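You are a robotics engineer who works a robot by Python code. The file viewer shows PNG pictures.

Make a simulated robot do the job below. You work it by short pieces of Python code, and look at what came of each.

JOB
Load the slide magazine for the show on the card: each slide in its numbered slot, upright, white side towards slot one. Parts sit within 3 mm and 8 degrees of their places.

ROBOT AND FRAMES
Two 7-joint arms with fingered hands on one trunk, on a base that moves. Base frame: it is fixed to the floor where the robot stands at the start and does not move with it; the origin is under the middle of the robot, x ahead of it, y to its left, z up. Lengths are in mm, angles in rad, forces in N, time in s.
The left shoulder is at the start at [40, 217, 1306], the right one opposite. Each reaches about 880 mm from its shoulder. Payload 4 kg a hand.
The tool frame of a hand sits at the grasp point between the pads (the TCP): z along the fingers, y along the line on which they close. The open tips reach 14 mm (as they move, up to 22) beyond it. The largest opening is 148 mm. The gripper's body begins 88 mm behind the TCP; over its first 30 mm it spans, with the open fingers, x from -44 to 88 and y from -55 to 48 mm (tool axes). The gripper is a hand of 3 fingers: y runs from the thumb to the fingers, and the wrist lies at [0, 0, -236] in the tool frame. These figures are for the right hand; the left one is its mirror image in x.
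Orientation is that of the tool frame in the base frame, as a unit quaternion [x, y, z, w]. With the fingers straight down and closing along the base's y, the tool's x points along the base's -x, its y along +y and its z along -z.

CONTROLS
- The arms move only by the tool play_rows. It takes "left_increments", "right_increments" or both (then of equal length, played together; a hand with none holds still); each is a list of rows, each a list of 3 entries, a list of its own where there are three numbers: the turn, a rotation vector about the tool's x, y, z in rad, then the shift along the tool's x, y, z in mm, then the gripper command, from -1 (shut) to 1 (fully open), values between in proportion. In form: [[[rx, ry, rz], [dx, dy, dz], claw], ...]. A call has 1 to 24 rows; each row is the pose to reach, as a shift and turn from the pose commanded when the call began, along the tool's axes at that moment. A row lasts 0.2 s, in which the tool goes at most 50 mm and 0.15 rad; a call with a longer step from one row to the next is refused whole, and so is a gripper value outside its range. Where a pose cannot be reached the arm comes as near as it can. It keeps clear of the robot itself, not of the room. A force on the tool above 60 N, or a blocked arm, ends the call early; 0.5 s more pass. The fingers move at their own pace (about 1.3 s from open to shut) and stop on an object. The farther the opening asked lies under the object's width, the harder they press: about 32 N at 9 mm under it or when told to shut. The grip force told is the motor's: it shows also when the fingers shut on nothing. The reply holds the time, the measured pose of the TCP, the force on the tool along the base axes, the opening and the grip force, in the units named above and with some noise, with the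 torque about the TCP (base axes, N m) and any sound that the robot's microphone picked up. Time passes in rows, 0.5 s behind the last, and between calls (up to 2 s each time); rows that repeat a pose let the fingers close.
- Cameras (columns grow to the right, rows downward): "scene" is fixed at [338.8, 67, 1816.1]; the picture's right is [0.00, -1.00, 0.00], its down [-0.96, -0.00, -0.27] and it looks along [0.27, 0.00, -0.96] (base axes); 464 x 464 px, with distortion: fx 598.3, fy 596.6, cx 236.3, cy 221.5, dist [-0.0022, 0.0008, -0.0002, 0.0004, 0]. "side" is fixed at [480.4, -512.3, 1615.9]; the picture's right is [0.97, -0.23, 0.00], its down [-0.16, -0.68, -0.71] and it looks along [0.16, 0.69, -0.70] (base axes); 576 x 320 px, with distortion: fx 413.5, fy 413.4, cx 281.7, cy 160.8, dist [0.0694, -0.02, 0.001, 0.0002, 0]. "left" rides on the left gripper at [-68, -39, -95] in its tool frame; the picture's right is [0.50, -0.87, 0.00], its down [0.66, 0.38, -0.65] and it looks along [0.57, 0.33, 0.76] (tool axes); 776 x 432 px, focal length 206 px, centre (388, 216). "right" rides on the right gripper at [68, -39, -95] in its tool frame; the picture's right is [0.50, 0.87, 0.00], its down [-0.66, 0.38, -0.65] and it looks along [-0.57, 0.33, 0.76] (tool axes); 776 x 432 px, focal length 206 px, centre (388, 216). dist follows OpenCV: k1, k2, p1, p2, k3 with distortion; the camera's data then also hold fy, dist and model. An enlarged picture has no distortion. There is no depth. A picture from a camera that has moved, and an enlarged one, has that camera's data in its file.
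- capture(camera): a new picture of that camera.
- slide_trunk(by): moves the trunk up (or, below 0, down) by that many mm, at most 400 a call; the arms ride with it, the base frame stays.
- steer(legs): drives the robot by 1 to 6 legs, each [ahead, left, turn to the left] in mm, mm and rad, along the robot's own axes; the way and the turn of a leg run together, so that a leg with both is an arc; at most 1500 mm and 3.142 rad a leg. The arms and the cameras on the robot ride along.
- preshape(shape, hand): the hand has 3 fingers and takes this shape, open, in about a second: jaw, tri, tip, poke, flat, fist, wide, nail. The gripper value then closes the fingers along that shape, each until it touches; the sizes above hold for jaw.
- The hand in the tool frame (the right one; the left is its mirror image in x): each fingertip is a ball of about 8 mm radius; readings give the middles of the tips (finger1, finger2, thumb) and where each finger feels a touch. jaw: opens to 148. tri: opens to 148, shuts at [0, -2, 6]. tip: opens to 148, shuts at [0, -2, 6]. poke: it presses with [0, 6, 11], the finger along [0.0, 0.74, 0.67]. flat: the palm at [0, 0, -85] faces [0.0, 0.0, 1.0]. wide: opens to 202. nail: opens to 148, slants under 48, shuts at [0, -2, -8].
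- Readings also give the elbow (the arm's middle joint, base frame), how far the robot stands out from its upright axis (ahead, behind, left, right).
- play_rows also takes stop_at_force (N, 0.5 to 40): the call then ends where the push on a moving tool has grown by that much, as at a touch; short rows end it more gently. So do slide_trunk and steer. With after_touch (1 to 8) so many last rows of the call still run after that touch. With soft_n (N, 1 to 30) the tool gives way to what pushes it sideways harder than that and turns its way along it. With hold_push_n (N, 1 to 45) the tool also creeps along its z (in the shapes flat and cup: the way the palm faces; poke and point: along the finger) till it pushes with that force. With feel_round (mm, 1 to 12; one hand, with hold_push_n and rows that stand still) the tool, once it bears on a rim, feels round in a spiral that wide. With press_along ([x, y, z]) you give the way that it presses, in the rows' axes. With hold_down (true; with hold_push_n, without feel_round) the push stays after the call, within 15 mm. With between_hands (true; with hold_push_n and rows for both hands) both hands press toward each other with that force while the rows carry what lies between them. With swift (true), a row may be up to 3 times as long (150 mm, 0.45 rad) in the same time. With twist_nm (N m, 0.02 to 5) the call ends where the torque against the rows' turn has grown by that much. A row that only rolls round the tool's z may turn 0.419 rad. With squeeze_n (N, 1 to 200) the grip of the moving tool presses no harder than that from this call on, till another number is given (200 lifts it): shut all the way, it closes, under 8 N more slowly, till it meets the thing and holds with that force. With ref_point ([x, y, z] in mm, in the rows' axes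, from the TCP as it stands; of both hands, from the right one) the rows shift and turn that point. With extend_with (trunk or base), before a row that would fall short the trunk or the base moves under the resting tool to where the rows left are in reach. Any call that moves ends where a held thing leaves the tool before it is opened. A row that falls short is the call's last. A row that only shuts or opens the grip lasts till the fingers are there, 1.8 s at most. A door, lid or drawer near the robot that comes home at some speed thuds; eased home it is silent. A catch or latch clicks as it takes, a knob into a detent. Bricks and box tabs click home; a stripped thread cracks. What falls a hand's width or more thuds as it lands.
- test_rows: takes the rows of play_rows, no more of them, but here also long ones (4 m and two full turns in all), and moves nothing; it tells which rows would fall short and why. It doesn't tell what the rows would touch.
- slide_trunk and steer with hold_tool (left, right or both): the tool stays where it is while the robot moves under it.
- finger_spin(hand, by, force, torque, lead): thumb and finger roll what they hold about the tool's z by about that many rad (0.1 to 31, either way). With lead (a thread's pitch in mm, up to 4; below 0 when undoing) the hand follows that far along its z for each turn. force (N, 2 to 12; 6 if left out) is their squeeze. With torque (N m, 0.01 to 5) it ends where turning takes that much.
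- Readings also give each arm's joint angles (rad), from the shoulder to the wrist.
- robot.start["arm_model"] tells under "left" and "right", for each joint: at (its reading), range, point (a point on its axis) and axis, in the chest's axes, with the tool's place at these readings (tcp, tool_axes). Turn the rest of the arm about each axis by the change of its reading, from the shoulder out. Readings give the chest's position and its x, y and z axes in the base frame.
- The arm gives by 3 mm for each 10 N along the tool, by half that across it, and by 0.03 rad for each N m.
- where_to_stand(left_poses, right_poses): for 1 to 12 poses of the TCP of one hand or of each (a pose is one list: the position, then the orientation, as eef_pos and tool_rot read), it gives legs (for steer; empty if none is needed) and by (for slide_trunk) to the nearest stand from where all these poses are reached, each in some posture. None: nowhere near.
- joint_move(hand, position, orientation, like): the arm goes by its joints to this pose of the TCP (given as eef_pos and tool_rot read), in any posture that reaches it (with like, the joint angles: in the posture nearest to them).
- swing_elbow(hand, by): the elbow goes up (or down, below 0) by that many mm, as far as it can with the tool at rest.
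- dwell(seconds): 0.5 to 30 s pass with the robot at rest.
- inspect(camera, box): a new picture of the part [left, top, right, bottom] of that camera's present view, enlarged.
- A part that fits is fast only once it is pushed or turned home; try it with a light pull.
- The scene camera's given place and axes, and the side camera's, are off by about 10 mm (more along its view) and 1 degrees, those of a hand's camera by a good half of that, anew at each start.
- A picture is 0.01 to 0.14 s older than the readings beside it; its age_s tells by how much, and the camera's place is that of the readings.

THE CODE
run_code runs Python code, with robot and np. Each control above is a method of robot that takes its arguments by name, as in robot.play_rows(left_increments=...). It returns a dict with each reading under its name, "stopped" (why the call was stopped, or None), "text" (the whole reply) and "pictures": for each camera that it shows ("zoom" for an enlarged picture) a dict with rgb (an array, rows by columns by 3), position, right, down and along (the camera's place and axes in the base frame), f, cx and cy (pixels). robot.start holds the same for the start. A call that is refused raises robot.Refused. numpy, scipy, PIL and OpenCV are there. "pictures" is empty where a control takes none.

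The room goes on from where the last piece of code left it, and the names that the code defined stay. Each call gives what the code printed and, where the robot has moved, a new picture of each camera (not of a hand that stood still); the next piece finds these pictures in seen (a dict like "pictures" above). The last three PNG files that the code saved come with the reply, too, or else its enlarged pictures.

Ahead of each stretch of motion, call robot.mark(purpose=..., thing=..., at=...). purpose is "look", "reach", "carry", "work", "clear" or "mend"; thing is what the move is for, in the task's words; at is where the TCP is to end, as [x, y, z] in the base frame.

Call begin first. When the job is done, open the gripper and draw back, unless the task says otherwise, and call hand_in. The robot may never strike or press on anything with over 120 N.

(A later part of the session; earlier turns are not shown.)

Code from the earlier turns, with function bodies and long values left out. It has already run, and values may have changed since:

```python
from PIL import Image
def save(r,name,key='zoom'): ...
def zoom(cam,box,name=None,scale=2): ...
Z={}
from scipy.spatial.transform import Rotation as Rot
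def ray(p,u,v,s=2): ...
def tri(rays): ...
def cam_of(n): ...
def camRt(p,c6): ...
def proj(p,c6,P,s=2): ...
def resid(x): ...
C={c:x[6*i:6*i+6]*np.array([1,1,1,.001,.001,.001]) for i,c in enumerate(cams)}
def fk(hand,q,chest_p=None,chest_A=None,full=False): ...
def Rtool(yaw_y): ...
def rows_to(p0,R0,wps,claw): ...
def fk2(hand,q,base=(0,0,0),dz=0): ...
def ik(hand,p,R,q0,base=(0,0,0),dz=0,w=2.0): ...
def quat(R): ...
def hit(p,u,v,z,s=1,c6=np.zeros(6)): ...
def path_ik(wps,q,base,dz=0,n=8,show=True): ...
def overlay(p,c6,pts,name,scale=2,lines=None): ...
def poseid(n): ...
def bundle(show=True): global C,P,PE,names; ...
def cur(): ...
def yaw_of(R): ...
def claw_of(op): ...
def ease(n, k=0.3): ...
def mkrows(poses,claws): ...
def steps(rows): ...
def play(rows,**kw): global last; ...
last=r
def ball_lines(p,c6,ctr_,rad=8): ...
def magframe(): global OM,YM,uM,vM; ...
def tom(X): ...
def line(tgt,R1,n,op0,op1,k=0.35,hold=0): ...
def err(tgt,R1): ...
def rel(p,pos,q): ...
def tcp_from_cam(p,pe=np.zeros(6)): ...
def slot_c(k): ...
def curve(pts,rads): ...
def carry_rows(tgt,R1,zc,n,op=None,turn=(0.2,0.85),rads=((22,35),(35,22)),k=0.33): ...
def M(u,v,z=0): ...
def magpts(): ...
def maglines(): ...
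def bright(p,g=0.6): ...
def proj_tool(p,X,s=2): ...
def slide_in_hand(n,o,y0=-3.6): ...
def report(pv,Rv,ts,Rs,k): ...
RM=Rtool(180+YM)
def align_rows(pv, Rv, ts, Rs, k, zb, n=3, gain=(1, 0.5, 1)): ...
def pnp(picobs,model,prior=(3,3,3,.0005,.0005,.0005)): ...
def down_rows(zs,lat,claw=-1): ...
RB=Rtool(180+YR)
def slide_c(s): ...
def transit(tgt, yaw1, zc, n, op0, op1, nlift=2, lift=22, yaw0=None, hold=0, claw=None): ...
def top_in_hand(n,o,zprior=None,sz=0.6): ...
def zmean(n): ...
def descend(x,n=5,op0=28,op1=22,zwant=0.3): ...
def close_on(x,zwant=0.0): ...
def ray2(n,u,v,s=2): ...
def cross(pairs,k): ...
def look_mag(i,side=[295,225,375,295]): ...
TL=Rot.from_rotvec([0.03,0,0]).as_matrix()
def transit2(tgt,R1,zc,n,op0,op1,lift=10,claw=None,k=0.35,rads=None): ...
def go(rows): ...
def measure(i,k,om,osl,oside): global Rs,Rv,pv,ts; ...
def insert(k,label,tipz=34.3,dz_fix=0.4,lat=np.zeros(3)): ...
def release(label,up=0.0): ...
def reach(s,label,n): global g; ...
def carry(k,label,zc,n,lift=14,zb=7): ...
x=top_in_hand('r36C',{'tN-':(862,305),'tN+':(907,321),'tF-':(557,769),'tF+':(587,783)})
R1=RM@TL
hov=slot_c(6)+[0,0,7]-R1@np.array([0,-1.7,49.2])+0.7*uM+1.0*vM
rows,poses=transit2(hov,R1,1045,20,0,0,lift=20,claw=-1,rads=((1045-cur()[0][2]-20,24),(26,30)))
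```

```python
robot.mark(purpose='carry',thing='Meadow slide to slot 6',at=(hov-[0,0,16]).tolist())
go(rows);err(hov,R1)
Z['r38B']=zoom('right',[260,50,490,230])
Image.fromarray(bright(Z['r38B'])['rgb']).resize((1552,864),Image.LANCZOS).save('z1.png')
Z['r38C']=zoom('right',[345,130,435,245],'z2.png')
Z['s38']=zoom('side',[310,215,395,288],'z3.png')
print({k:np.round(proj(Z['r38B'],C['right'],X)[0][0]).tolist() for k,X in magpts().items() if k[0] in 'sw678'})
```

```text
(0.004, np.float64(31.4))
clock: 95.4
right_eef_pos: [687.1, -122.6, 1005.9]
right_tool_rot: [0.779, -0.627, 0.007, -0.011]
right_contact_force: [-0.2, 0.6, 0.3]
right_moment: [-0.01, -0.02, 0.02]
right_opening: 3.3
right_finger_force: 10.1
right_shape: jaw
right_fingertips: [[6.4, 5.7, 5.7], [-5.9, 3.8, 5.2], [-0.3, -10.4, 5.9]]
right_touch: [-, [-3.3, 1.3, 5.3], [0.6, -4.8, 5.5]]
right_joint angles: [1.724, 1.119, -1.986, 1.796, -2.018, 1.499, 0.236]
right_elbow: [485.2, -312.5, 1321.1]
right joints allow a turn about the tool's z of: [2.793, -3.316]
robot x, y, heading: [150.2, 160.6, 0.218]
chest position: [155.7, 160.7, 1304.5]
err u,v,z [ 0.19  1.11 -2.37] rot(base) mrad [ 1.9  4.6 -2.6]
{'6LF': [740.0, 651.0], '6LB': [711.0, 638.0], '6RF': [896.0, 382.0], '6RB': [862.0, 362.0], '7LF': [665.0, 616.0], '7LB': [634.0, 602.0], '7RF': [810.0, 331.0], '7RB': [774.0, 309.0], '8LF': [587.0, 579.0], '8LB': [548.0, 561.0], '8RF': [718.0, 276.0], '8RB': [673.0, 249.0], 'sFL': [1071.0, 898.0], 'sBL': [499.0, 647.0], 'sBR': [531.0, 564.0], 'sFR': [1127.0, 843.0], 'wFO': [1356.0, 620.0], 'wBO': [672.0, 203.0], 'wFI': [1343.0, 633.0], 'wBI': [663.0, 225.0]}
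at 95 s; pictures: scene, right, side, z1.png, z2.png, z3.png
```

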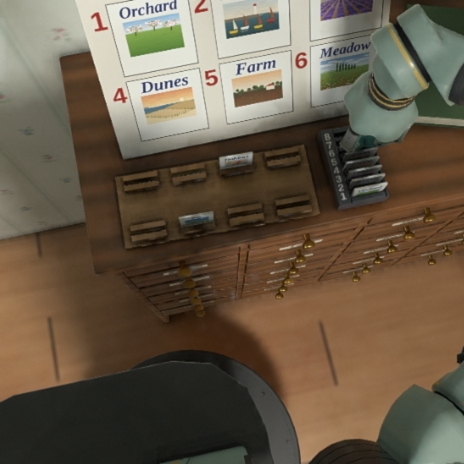

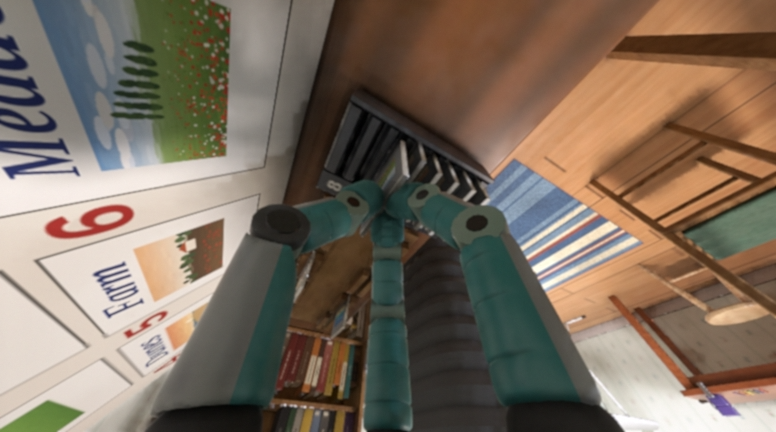

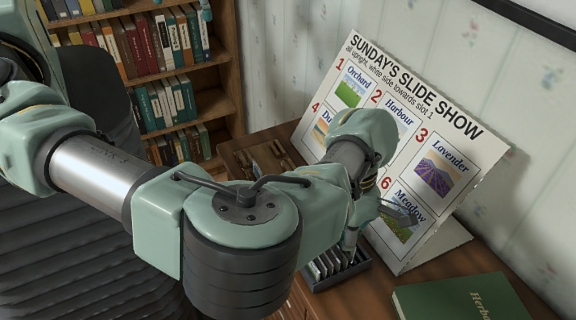

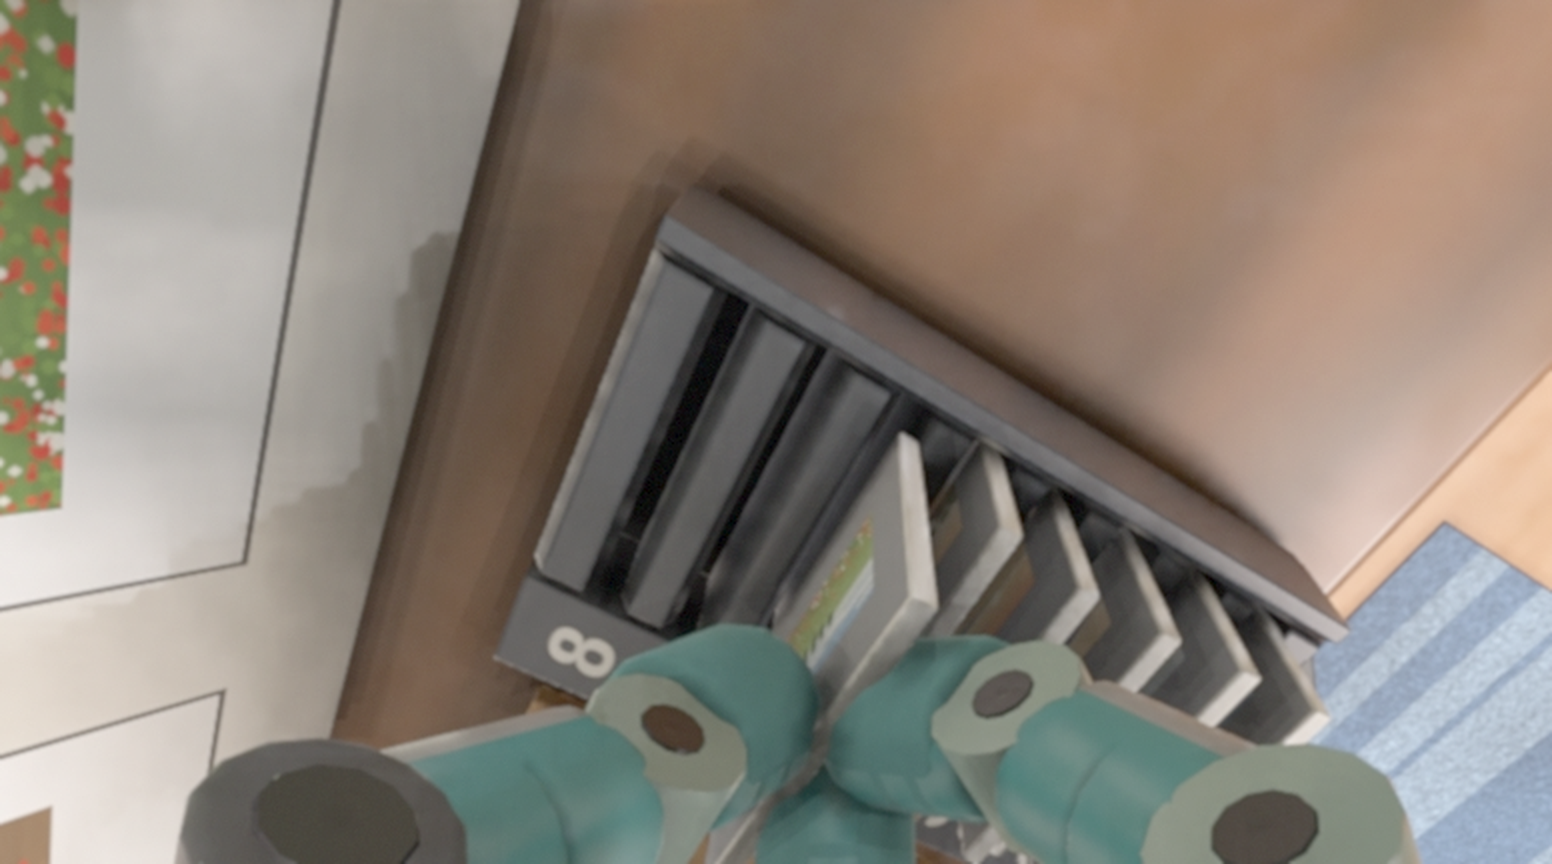

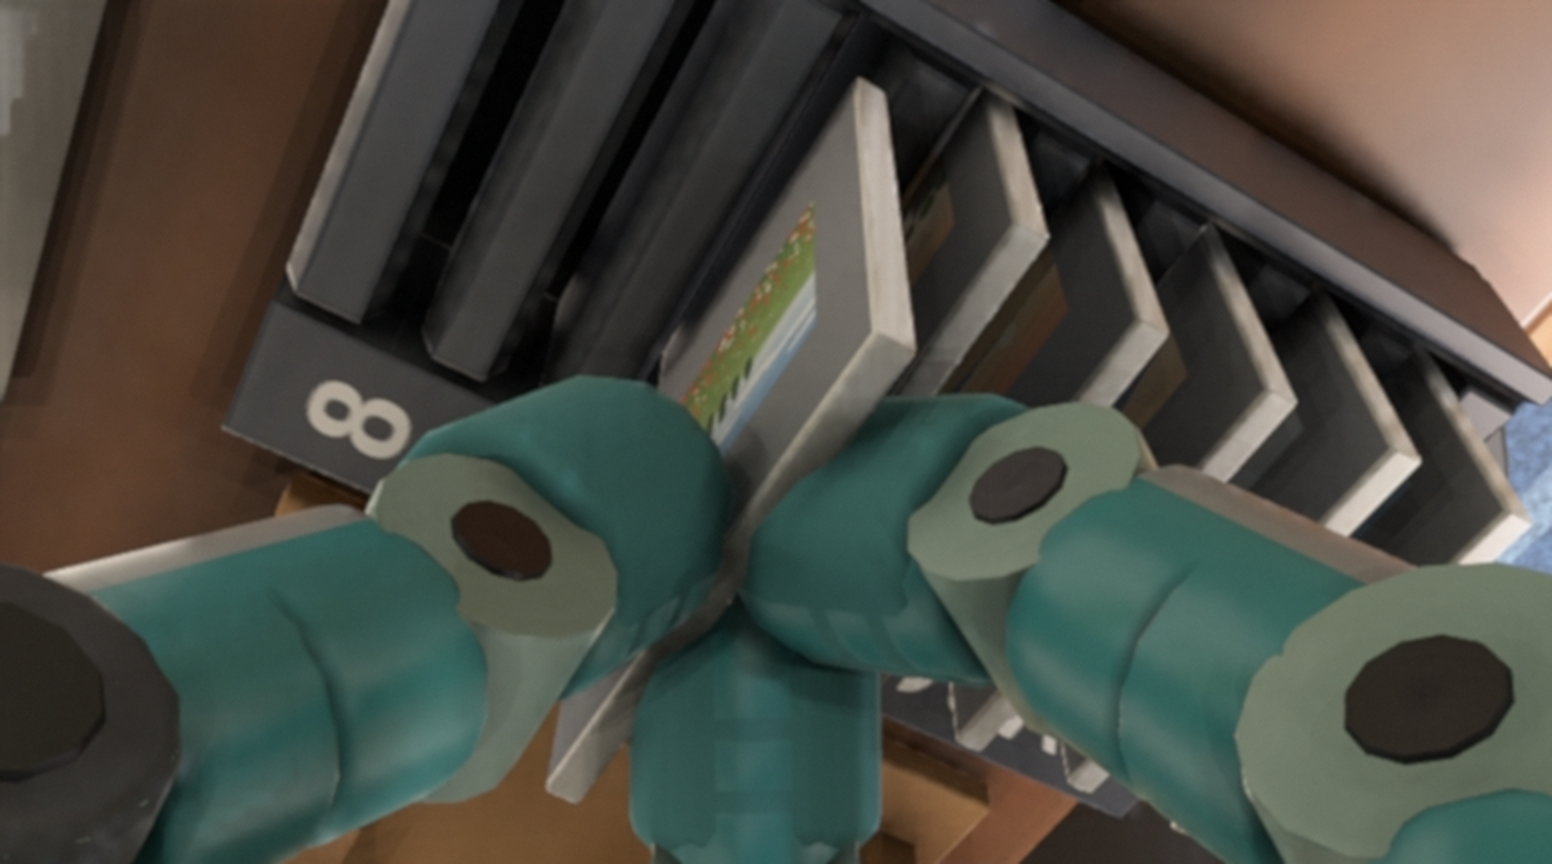

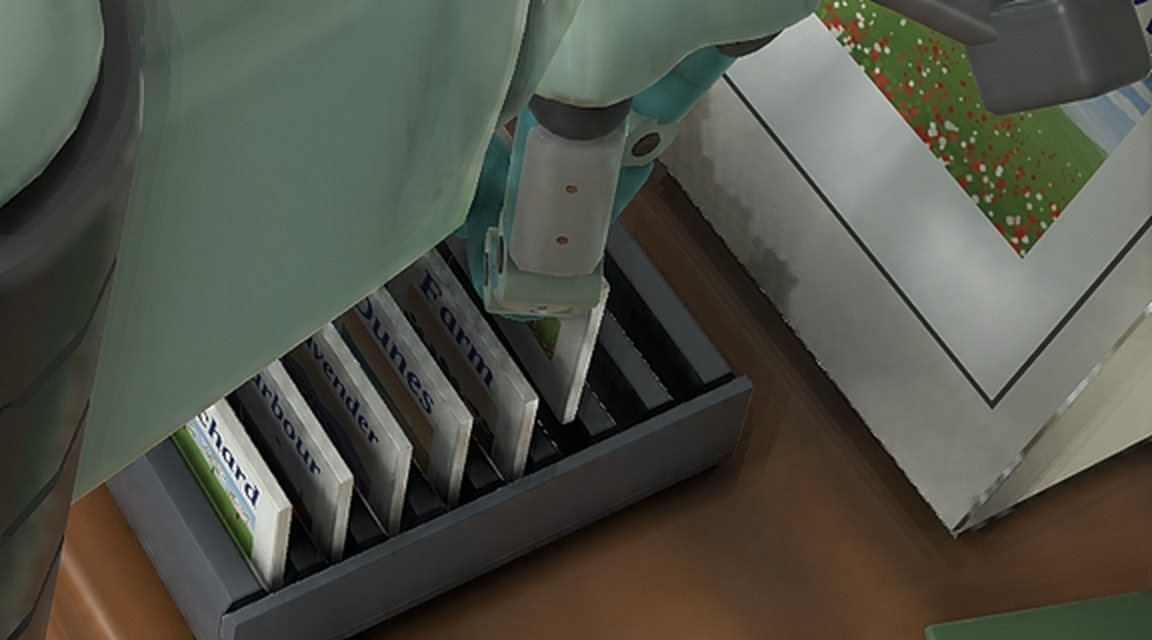

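```python
o38={'wBO':(666,218),'wBI':(657,241),'sBR':(527,576),'sBL':(495,657),'wFO':(1350,630),'wFI':(1338,643),'8LF':(581,591),'7LB':(629,615),'7LF':(660,629),'8RB':(668,264),'8RF':(713,290),'7RB':(769,323),'7RF':(804,344),'6RB':(857,374),'6RF':(890,394)}
measure(38,6,o38,{'tN-':(871,333),'tN+':(916,349),'tF-':(545,788),'tF+':(575,803),'bN-':(857,76),'bN+':(885,93)},{'bN+':(559,424),'bN-':(574,419),'tN-':(609,285)})
print('farm top');cross([(('r38C',1048,238),('s38',524,404)),(('r38C',1016,223),('s38',538,398))],5)
```

```text
pnp [ 0.87 -1.77 -0.23 -1.08] rms px 0.8580363741304637 max 2.2213991114480223
[ 686.94 -123.64 1005.49] [  21.96    8.96 -999.72] -167.640380705875 [ 687.1 -122.6 1005.9]
slide in hand: top [ 0.06 -4.02 -0.91] rot mrad [-43.53 -10.64  31.9 ] bottom [-0.51 -1.85 49.04] res [ 2.5 -3.3 -2.7  3.5 -1.7  0.2  2.2 -0.2 -0.6 -0.7  0.4  0.6]
top mid rel. slot (u,v,z) [ 1.35  1.06 54.35]
bottom mid rel. slot (u,v,z) [0.35 1.84 4.37]
bottom near rel. slot (u,v,z) [ -0.5  -23.15   4.  ]
bottom far rel. slot (u,v,z) [ 1.2  26.82  4.73]
 stereo [ -2.05 -22.92   4.35] 0.29
 stereo [  1.16 -23.31   4.8 ] 0.11
 stereo [  2.09 -23.63  53.91] 0.03
tip [ 74.87 -33.16  47.49]
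tip [ 76.79 -20.87  48.08]
tip [ 90.99 -26.5   47.69]
farm top
 stereo [ -1.2  -25.66  25.58] 0.15
 stereo [  1.99 -25.66  25.76] 0.0
at 95 s; pictures: none, as the robot has not moved
```

```python
insert(6,'Meadow slide into slot 6',tipz=34.2,lat=-0.2*uM+0.1*vM)
Z['r39C']=zoom('right',[345,130,435,245],'z2.png')
Z['s39']=zoom('side',[310,215,395,288],'z3.png')
```

```text
turn [ 20.2   12.07 -23.74] z from 4.366506027476589 to -8.770100949648743 [1.2543483825905248, 1.836349100875543, 13.157529243604557]
clock: 97.3
right_eef_pos: [687.0, -123.6, 992.5]
right_tool_rot: [0.785, -0.619, 0.019, -0.014]
right_contact_force: [0.1, -0.2, -0.3]
right_moment: [0.01, -0.03, -0.02]
right_opening: 3.3
right_finger_force: 9.5
right_shape: jaw
right_fingertips: [[6.4, 5.7, 5.7], [-5.9, 3.8, 5.2], [-0.3, -10.4, 5.9]]
right_touch: [[3.2, 2.0, 4.5], [-3.2, 0.6, 5.0], [0.7, -4.6, 5.8]]
right_joint angles: [1.698, 1.126, -1.99, 1.815, -2.053, 1.463, 0.257]
right_elbow: [479.8, -311.6, 1316.7]
right joints allow a turn about the tool's z of: [2.793, -3.316]
robot x, y, heading: [150.2, 160.6, 0.218]
chest position: [155.7, 160.7, 1304.5]
None 13.399999999999977
at 97 s; pictures: scene, right, side, z2.png, z3.png
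```

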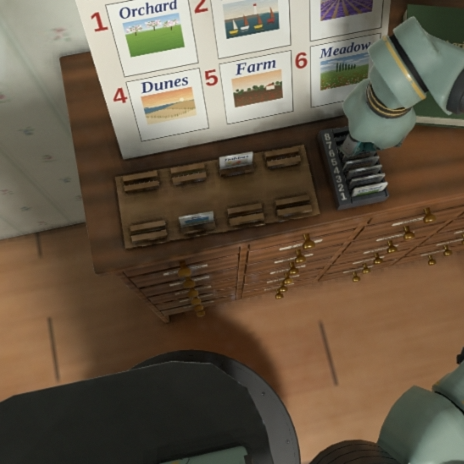

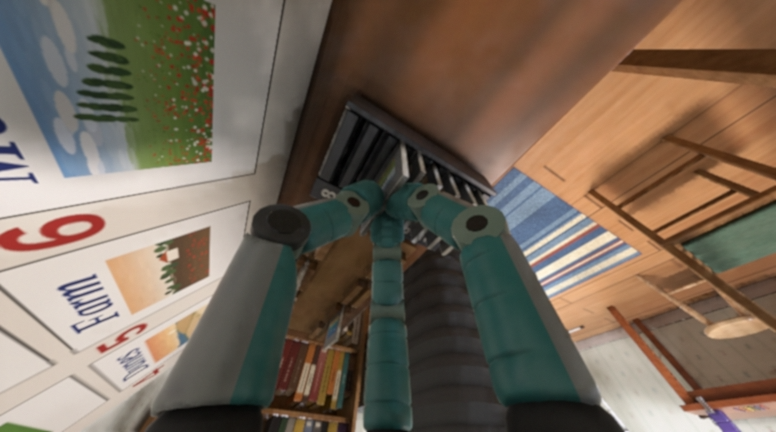

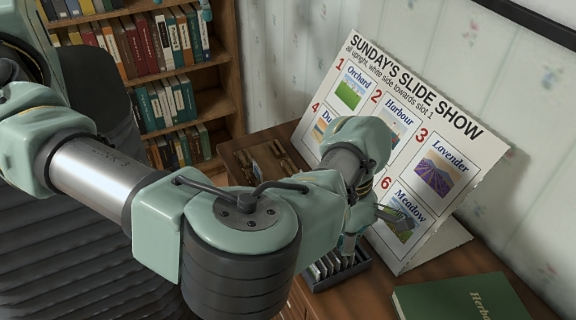

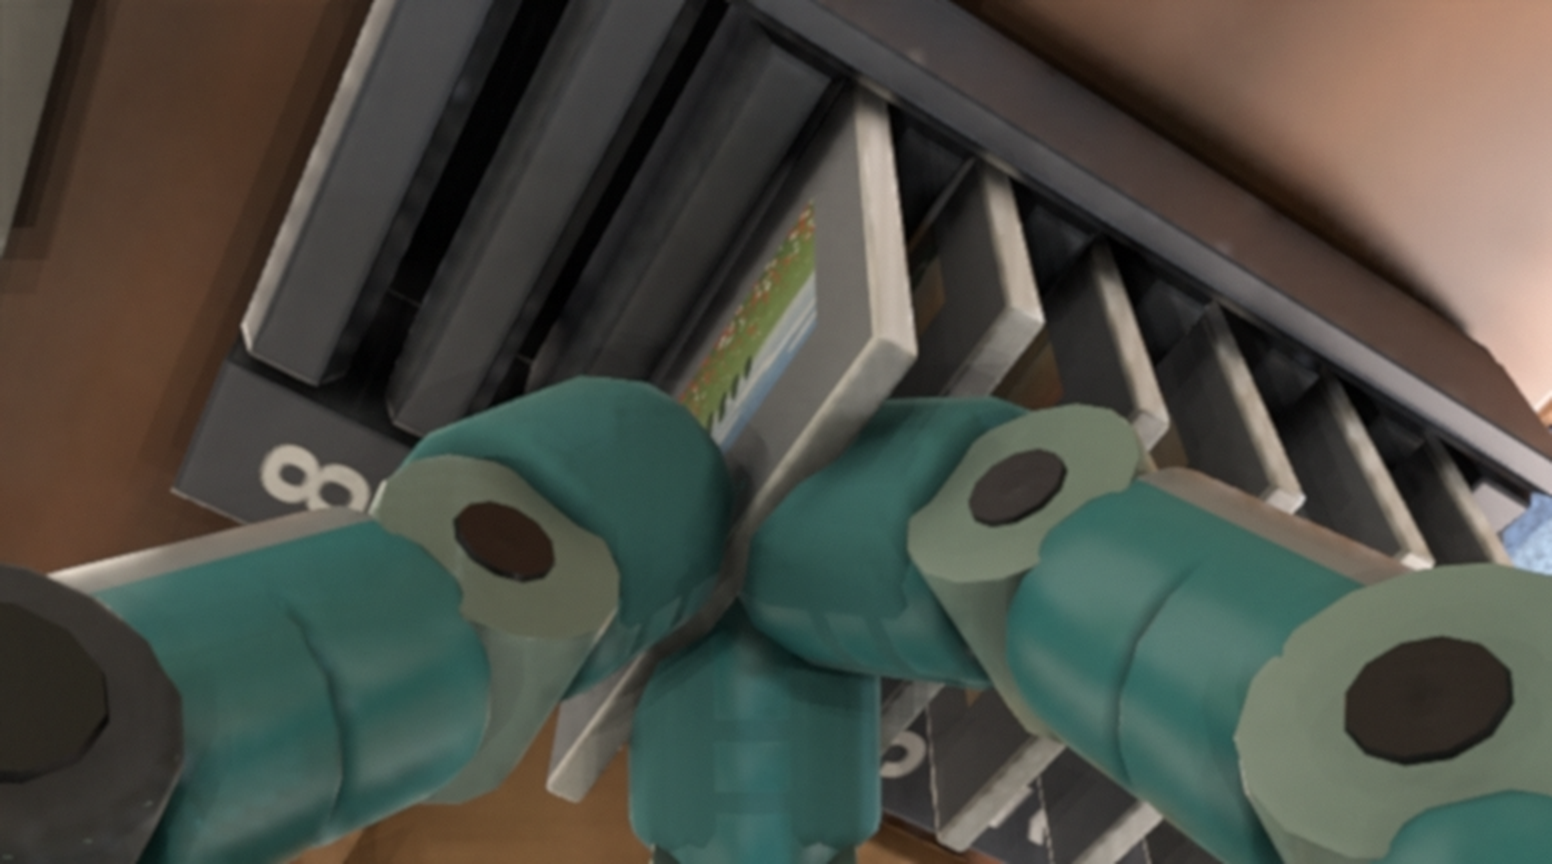

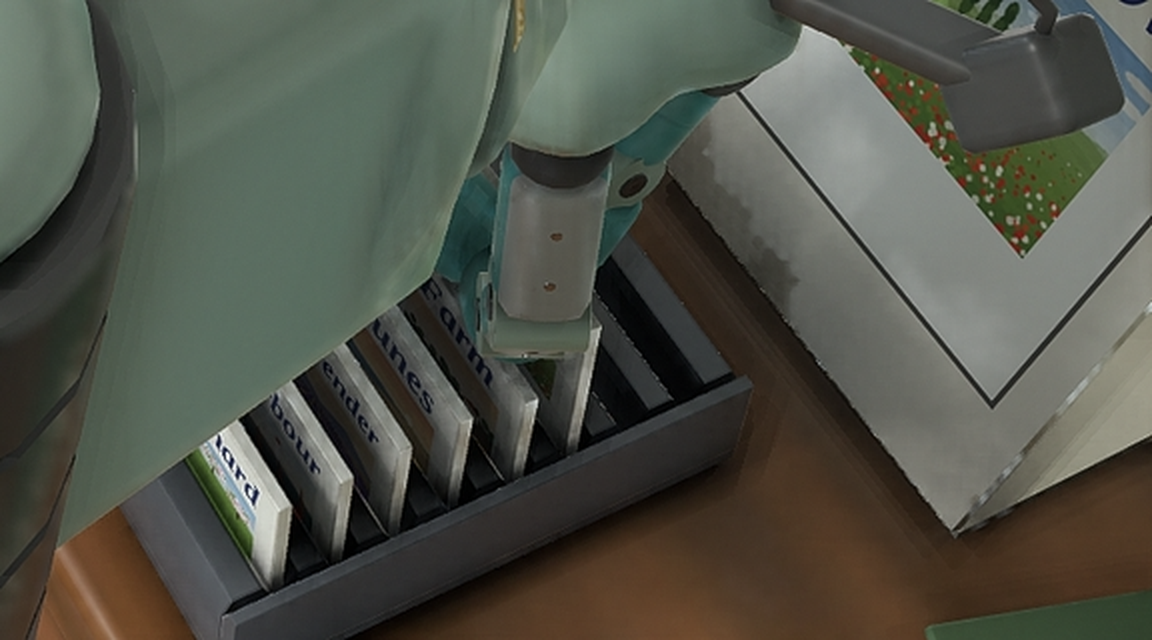

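```python
release('Meadow slide in slot 6')
Z['r40C']=zoom('right',[345,130,435,245],'z1.png')
assert last['right_opening']>7 and 'right_touch' not in last
p0,R0=cur();tgt=np.array([620,-10,1160.])
f,Lp=curve([p0,p0+[0,0,70],tgt],((45,70),))
ss=ease(12,0.35);rv=Rot.from_matrix(R0.T@RB).as_rotvec()
poses=[(f(s),R0@Rot.from_rotvec(rv*s).as_matrix()) for s in ss]
rows=mkrows(poses,[claw_of(11+137*np.clip((s-.15)/.7,0,1)) for s in ss])
robot.mark(purpose='clear',thing='loaded slide magazine',at=tgt.tolist())
go(rows)
Z['sF']=zoom('side',[282,222,392,296],'z2.png')
Z['cF']=zoom('scene',[305,118,400,213],'z3.png')
```

```text
clock: 98.7
right_eef_pos: [686.8, -123.5, 992.4]
right_tool_rot: [0.785, -0.619, 0.019, -0.014]
right_contact_force: [-0.4, -0.2, 0.2]
right_mean force: [0.11, -0.03, -0.06]
right_moment: [0.03, -0.01, 0.01]
right_opening: 10.5
right_finger_force: 0.0
right_shape: jaw
right_fingertips: [[11.1, 5.7, 5.4], [-11.2, 7.0, 5.4], [0.3, -13.8, 6.5]]
right_joint angles: [1.698, 1.126, -1.99, 1.815, -2.054, 1.461, 0.257]
right_elbow: [479.8, -311.6, 1316.7]
right joints allow a turn about the tool's z of: [2.793, -3.316]
robot x, y, heading: [150.2, 160.6, 0.218]
chest position: [155.6, 160.8, 1304.5]
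(0.008, np.float64(28.3))
clock: 101.7
right_eef_pos: [619.0, -10.1, 1159.7]
right_tool_rot: [0.775, -0.632, 0.001, -0.001]
right_contact_force: [-0.4, 0.0, -0.9]
right_moment: [0.02, -0.02, 0.02]
right_opening: 146.5
right_finger_force: 0.0
right_shape: jaw
right_fingertips: [[71.7, 41.6, 5.9], [-70.4, 41.2, 5.5], [0.5, -82.6, 6.1]]
right_joint angles: [2.023, 0.953, -1.857, 2.063, -1.895, 1.847, 0.499]
right_elbow: [509.0, -269.4, 1404.4]
right joints allow a turn about the tool's z of: [3.142, -3.491]
robot x, y, heading: [150.2, 160.6, 0.218]
chest position: [154.4, 162.0, 1307.6]
at 102 s; pictures: scene, right, side, z1.png, z2.png, z3.png
```

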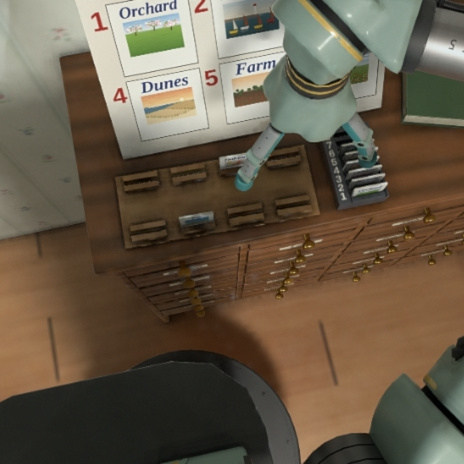

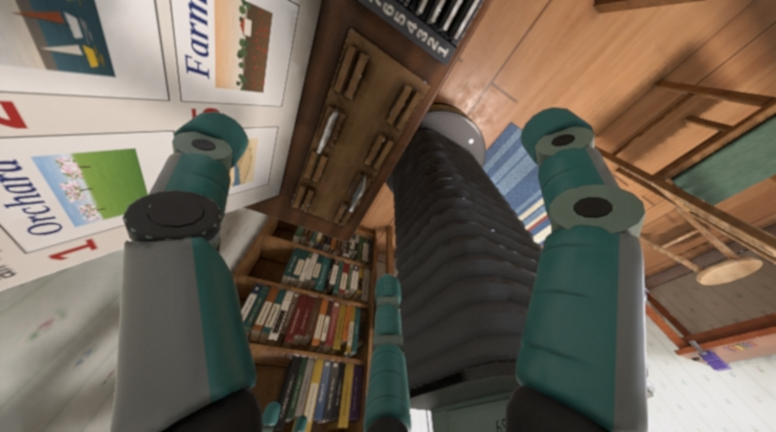

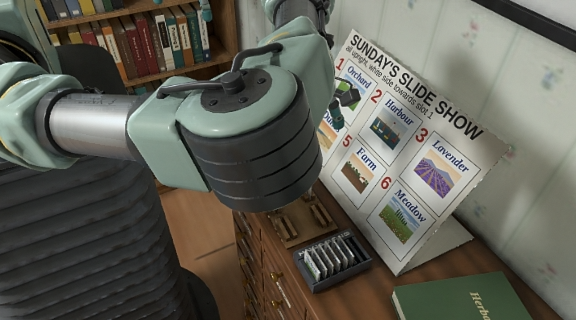

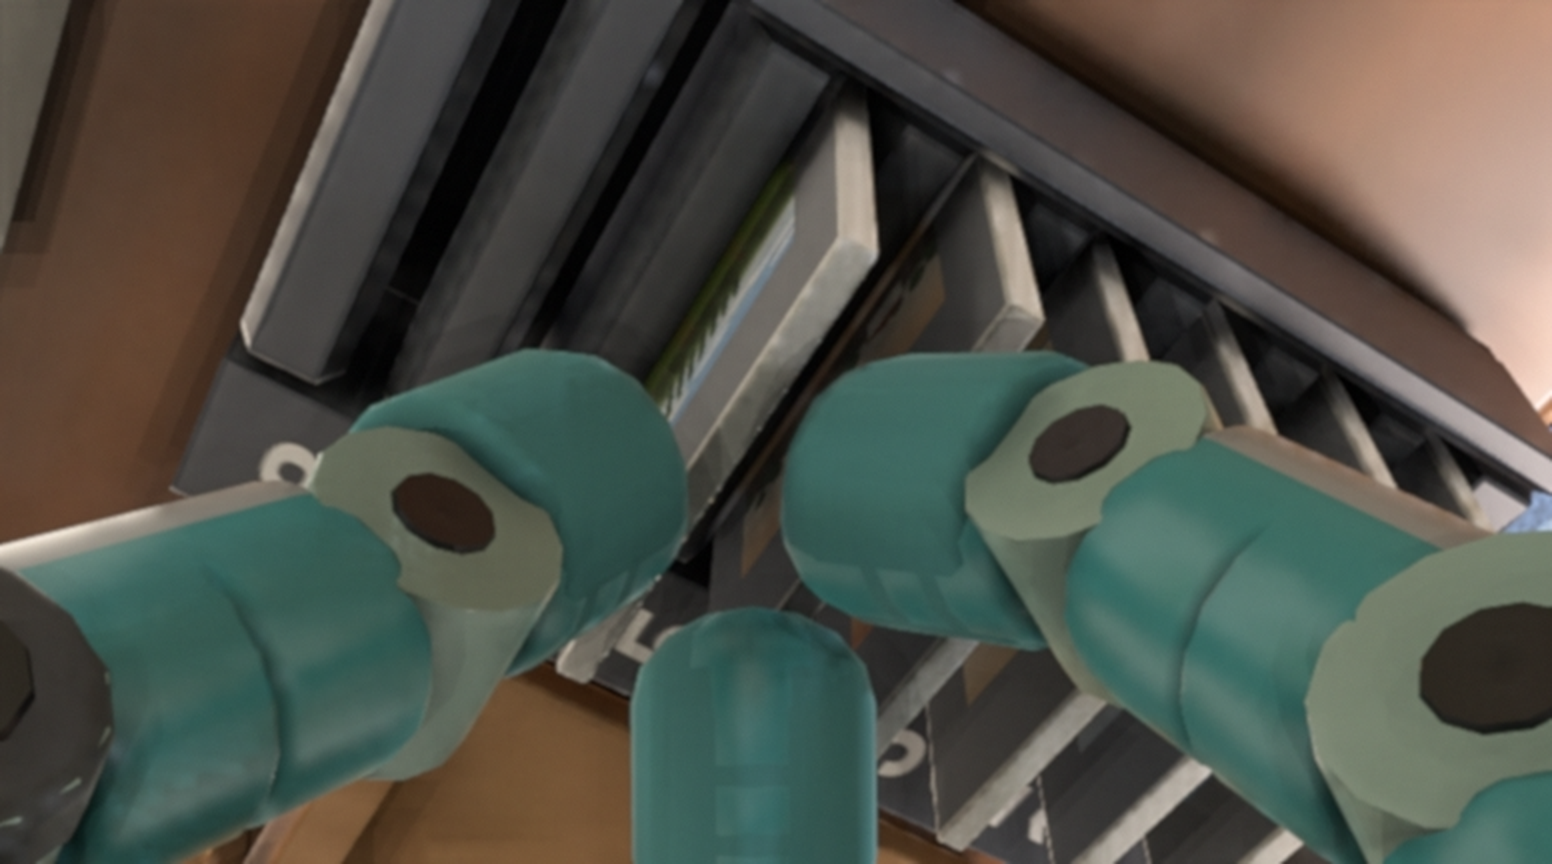

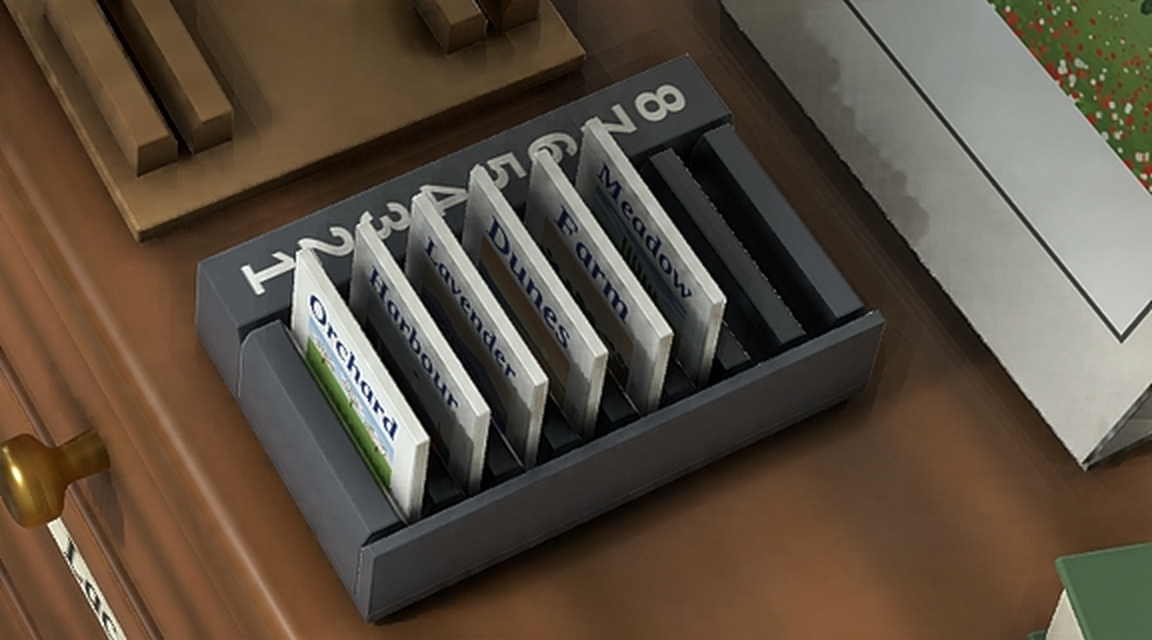

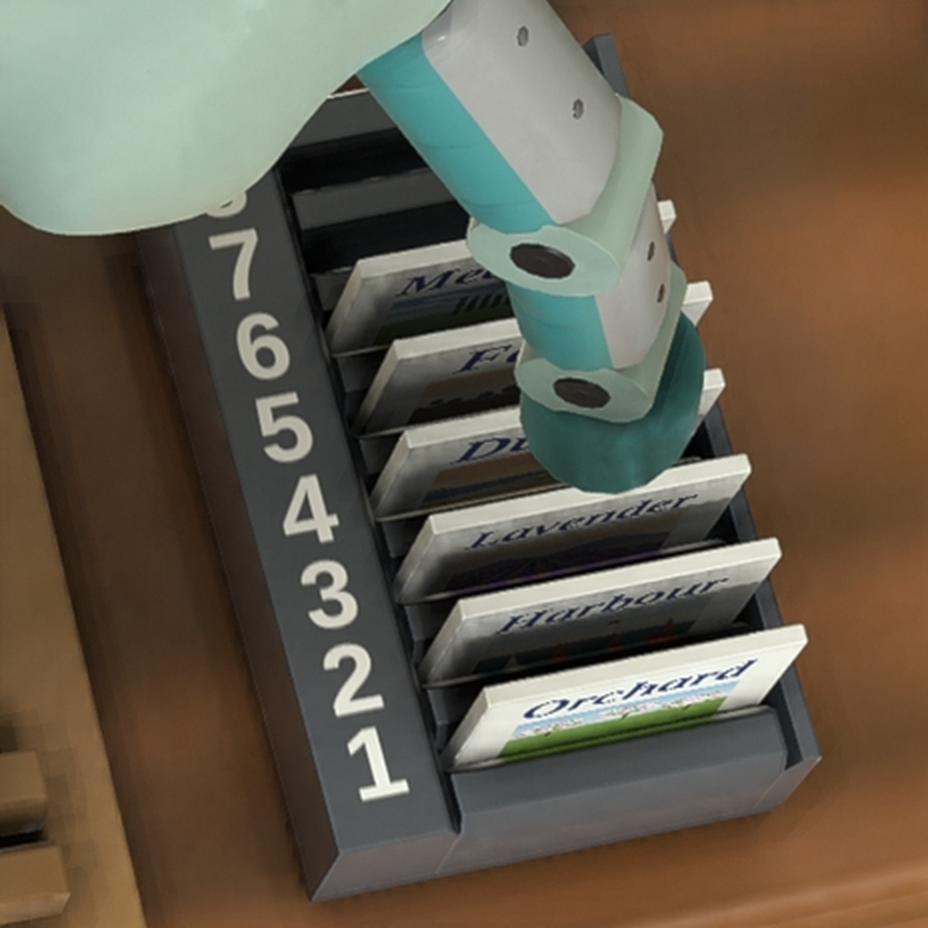

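```python
nm=['Orchard','Harbour','Lavender','Dunes','Farm','Meadow']
sR=[(430,438),(490,409),(549,380),(608,352),(673,330),(726,298)];sL=[(311,246),(370,222),(425,191),(483,165),(545,146),(597,116)]
cR=[(803,625),(776,538),(746,454),(719,369),(708,281),(672,200)];cL=[(482,688),(455,601),(426,517),(404,431),(392,340),(357,260)]
for k in range(6):
    Rr=tom(tri([ray2('sF',*sR[k]),ray2('cF',*cR[k])])[0]);Ll=tom(tri([ray2('sF',*sL[k]),ray2('cF',*cL[k])])[0])
    m=(Rr+Ll)/2-[13.1+14*k+1.6,-27.93,0];d=Ll-Rr
    print(k+1,nm[k],'top middle off slot (along, across), height over ribs',m,'yaw deg',round(np.degrees(d[0]/d[1]),1),'roll deg',round(np.degrees(d[2]/d[1]),1))
a0=Image.fromarray(robot.start['pictures']['scene']['rgb']).crop((60,60,464,290)).resize((1212,690),Image.LANCZOS)
a1=Image.fromarray(seen['scene']['rgb']).crop((60,60,464,290)).resize((1212,690),Image.LANCZOS)
im=Image.new('RGB',(1212,1380));im.paste(a0,(0,0));im.paste(a1,(0,690));im.save('z1.png')
zoom('right',[280,20,450,250],'z2.png');
```

```text
1 Orchard top middle off slot (along, across), height over ribs [-0.24 -0.11 26.07] yaw deg 0.4 roll deg -0.8
2 Harbour top middle off slot (along, across), height over ribs [-0.02  0.15 25.65] yaw deg 0.7 roll deg -2.0
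3 Lavender top middle off slot (along, across), height over ribs [-0.07  1.04 25.82] yaw deg 0.2 roll deg -0.4
4 Dunes top middle off slot (along, across), height over ribs [ 0.01  1.15 26.03] yaw deg -0.0 roll deg 0.4
5 Farm top middle off slot (along, across), height over ribs [ 0.24 -0.71 26.62] yaw deg 0.3 roll deg -0.3
6 Meadow top middle off slot (along, across), height over ribs [ 0.28  1.1  26.25] yaw deg 0.2 roll deg -0.2
at 102 s; pictures: z1.png, z2.png
```

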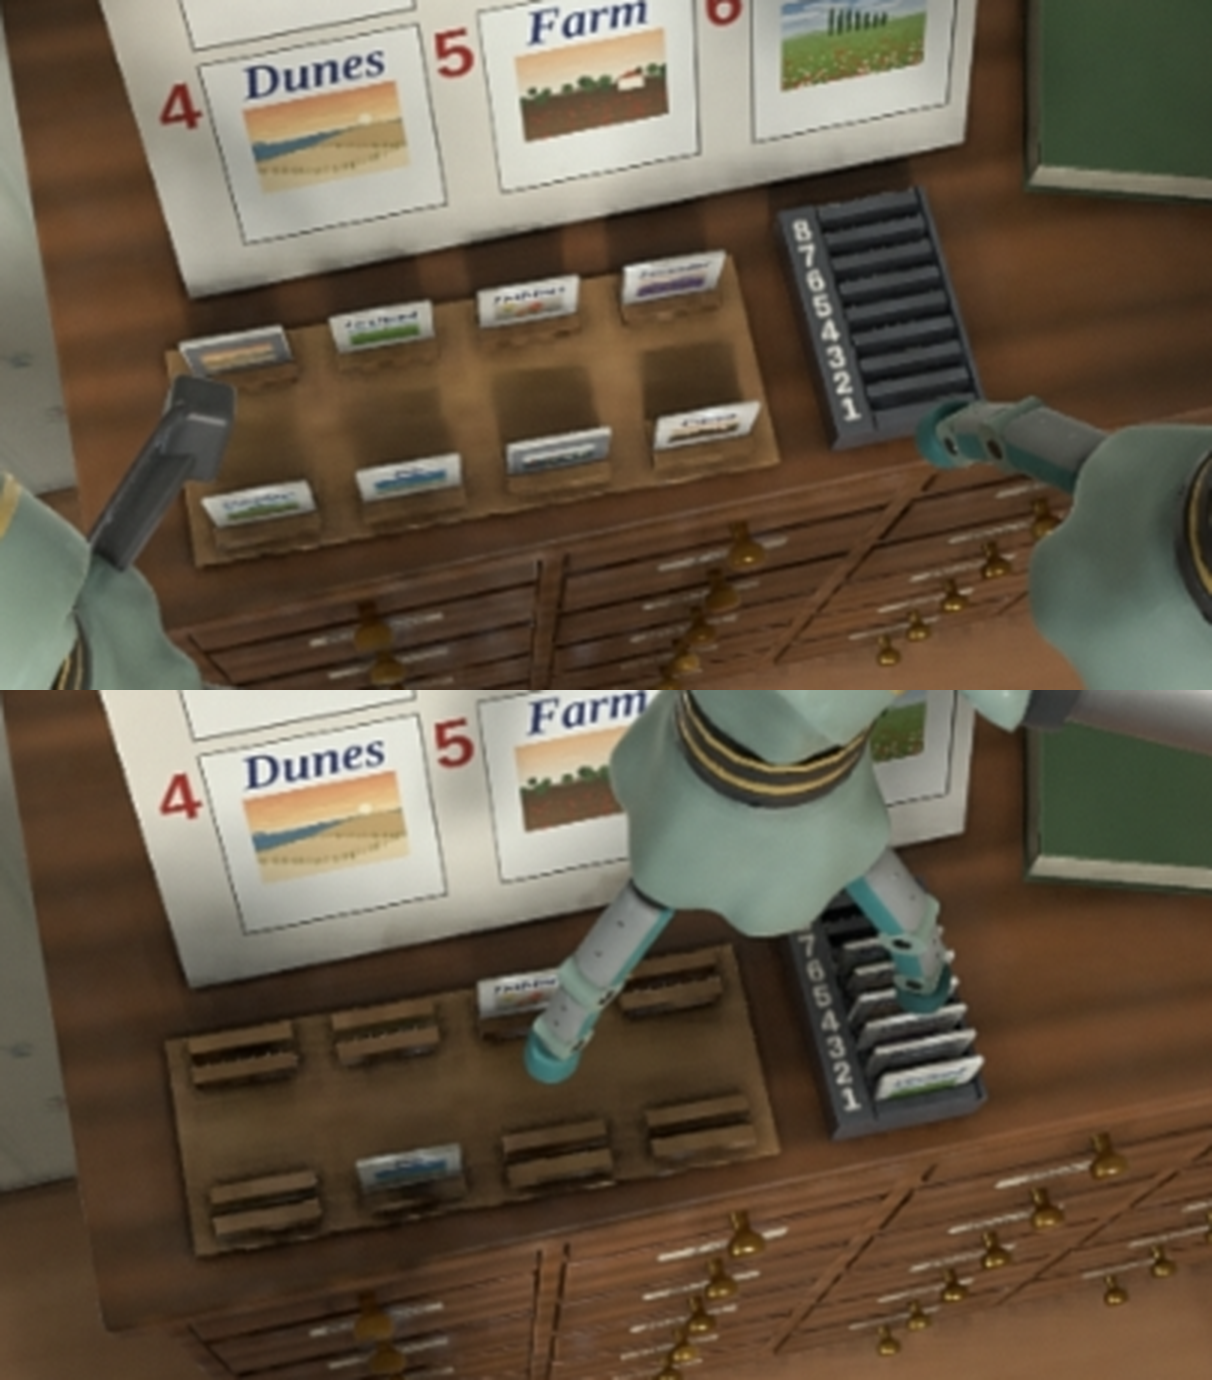

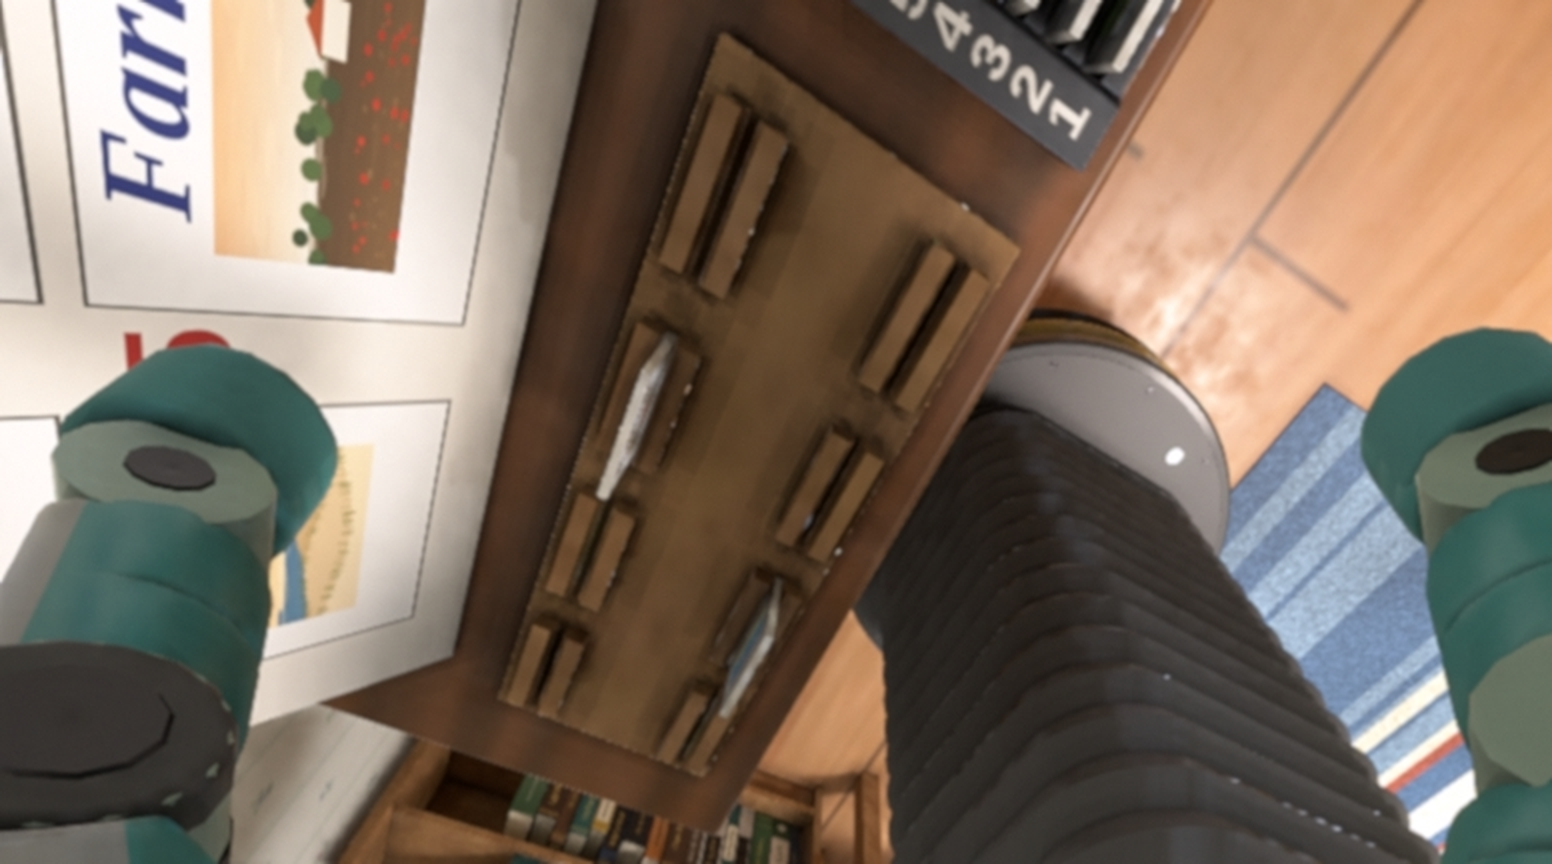

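Request:
hand_in()

```text
Handed in.
```

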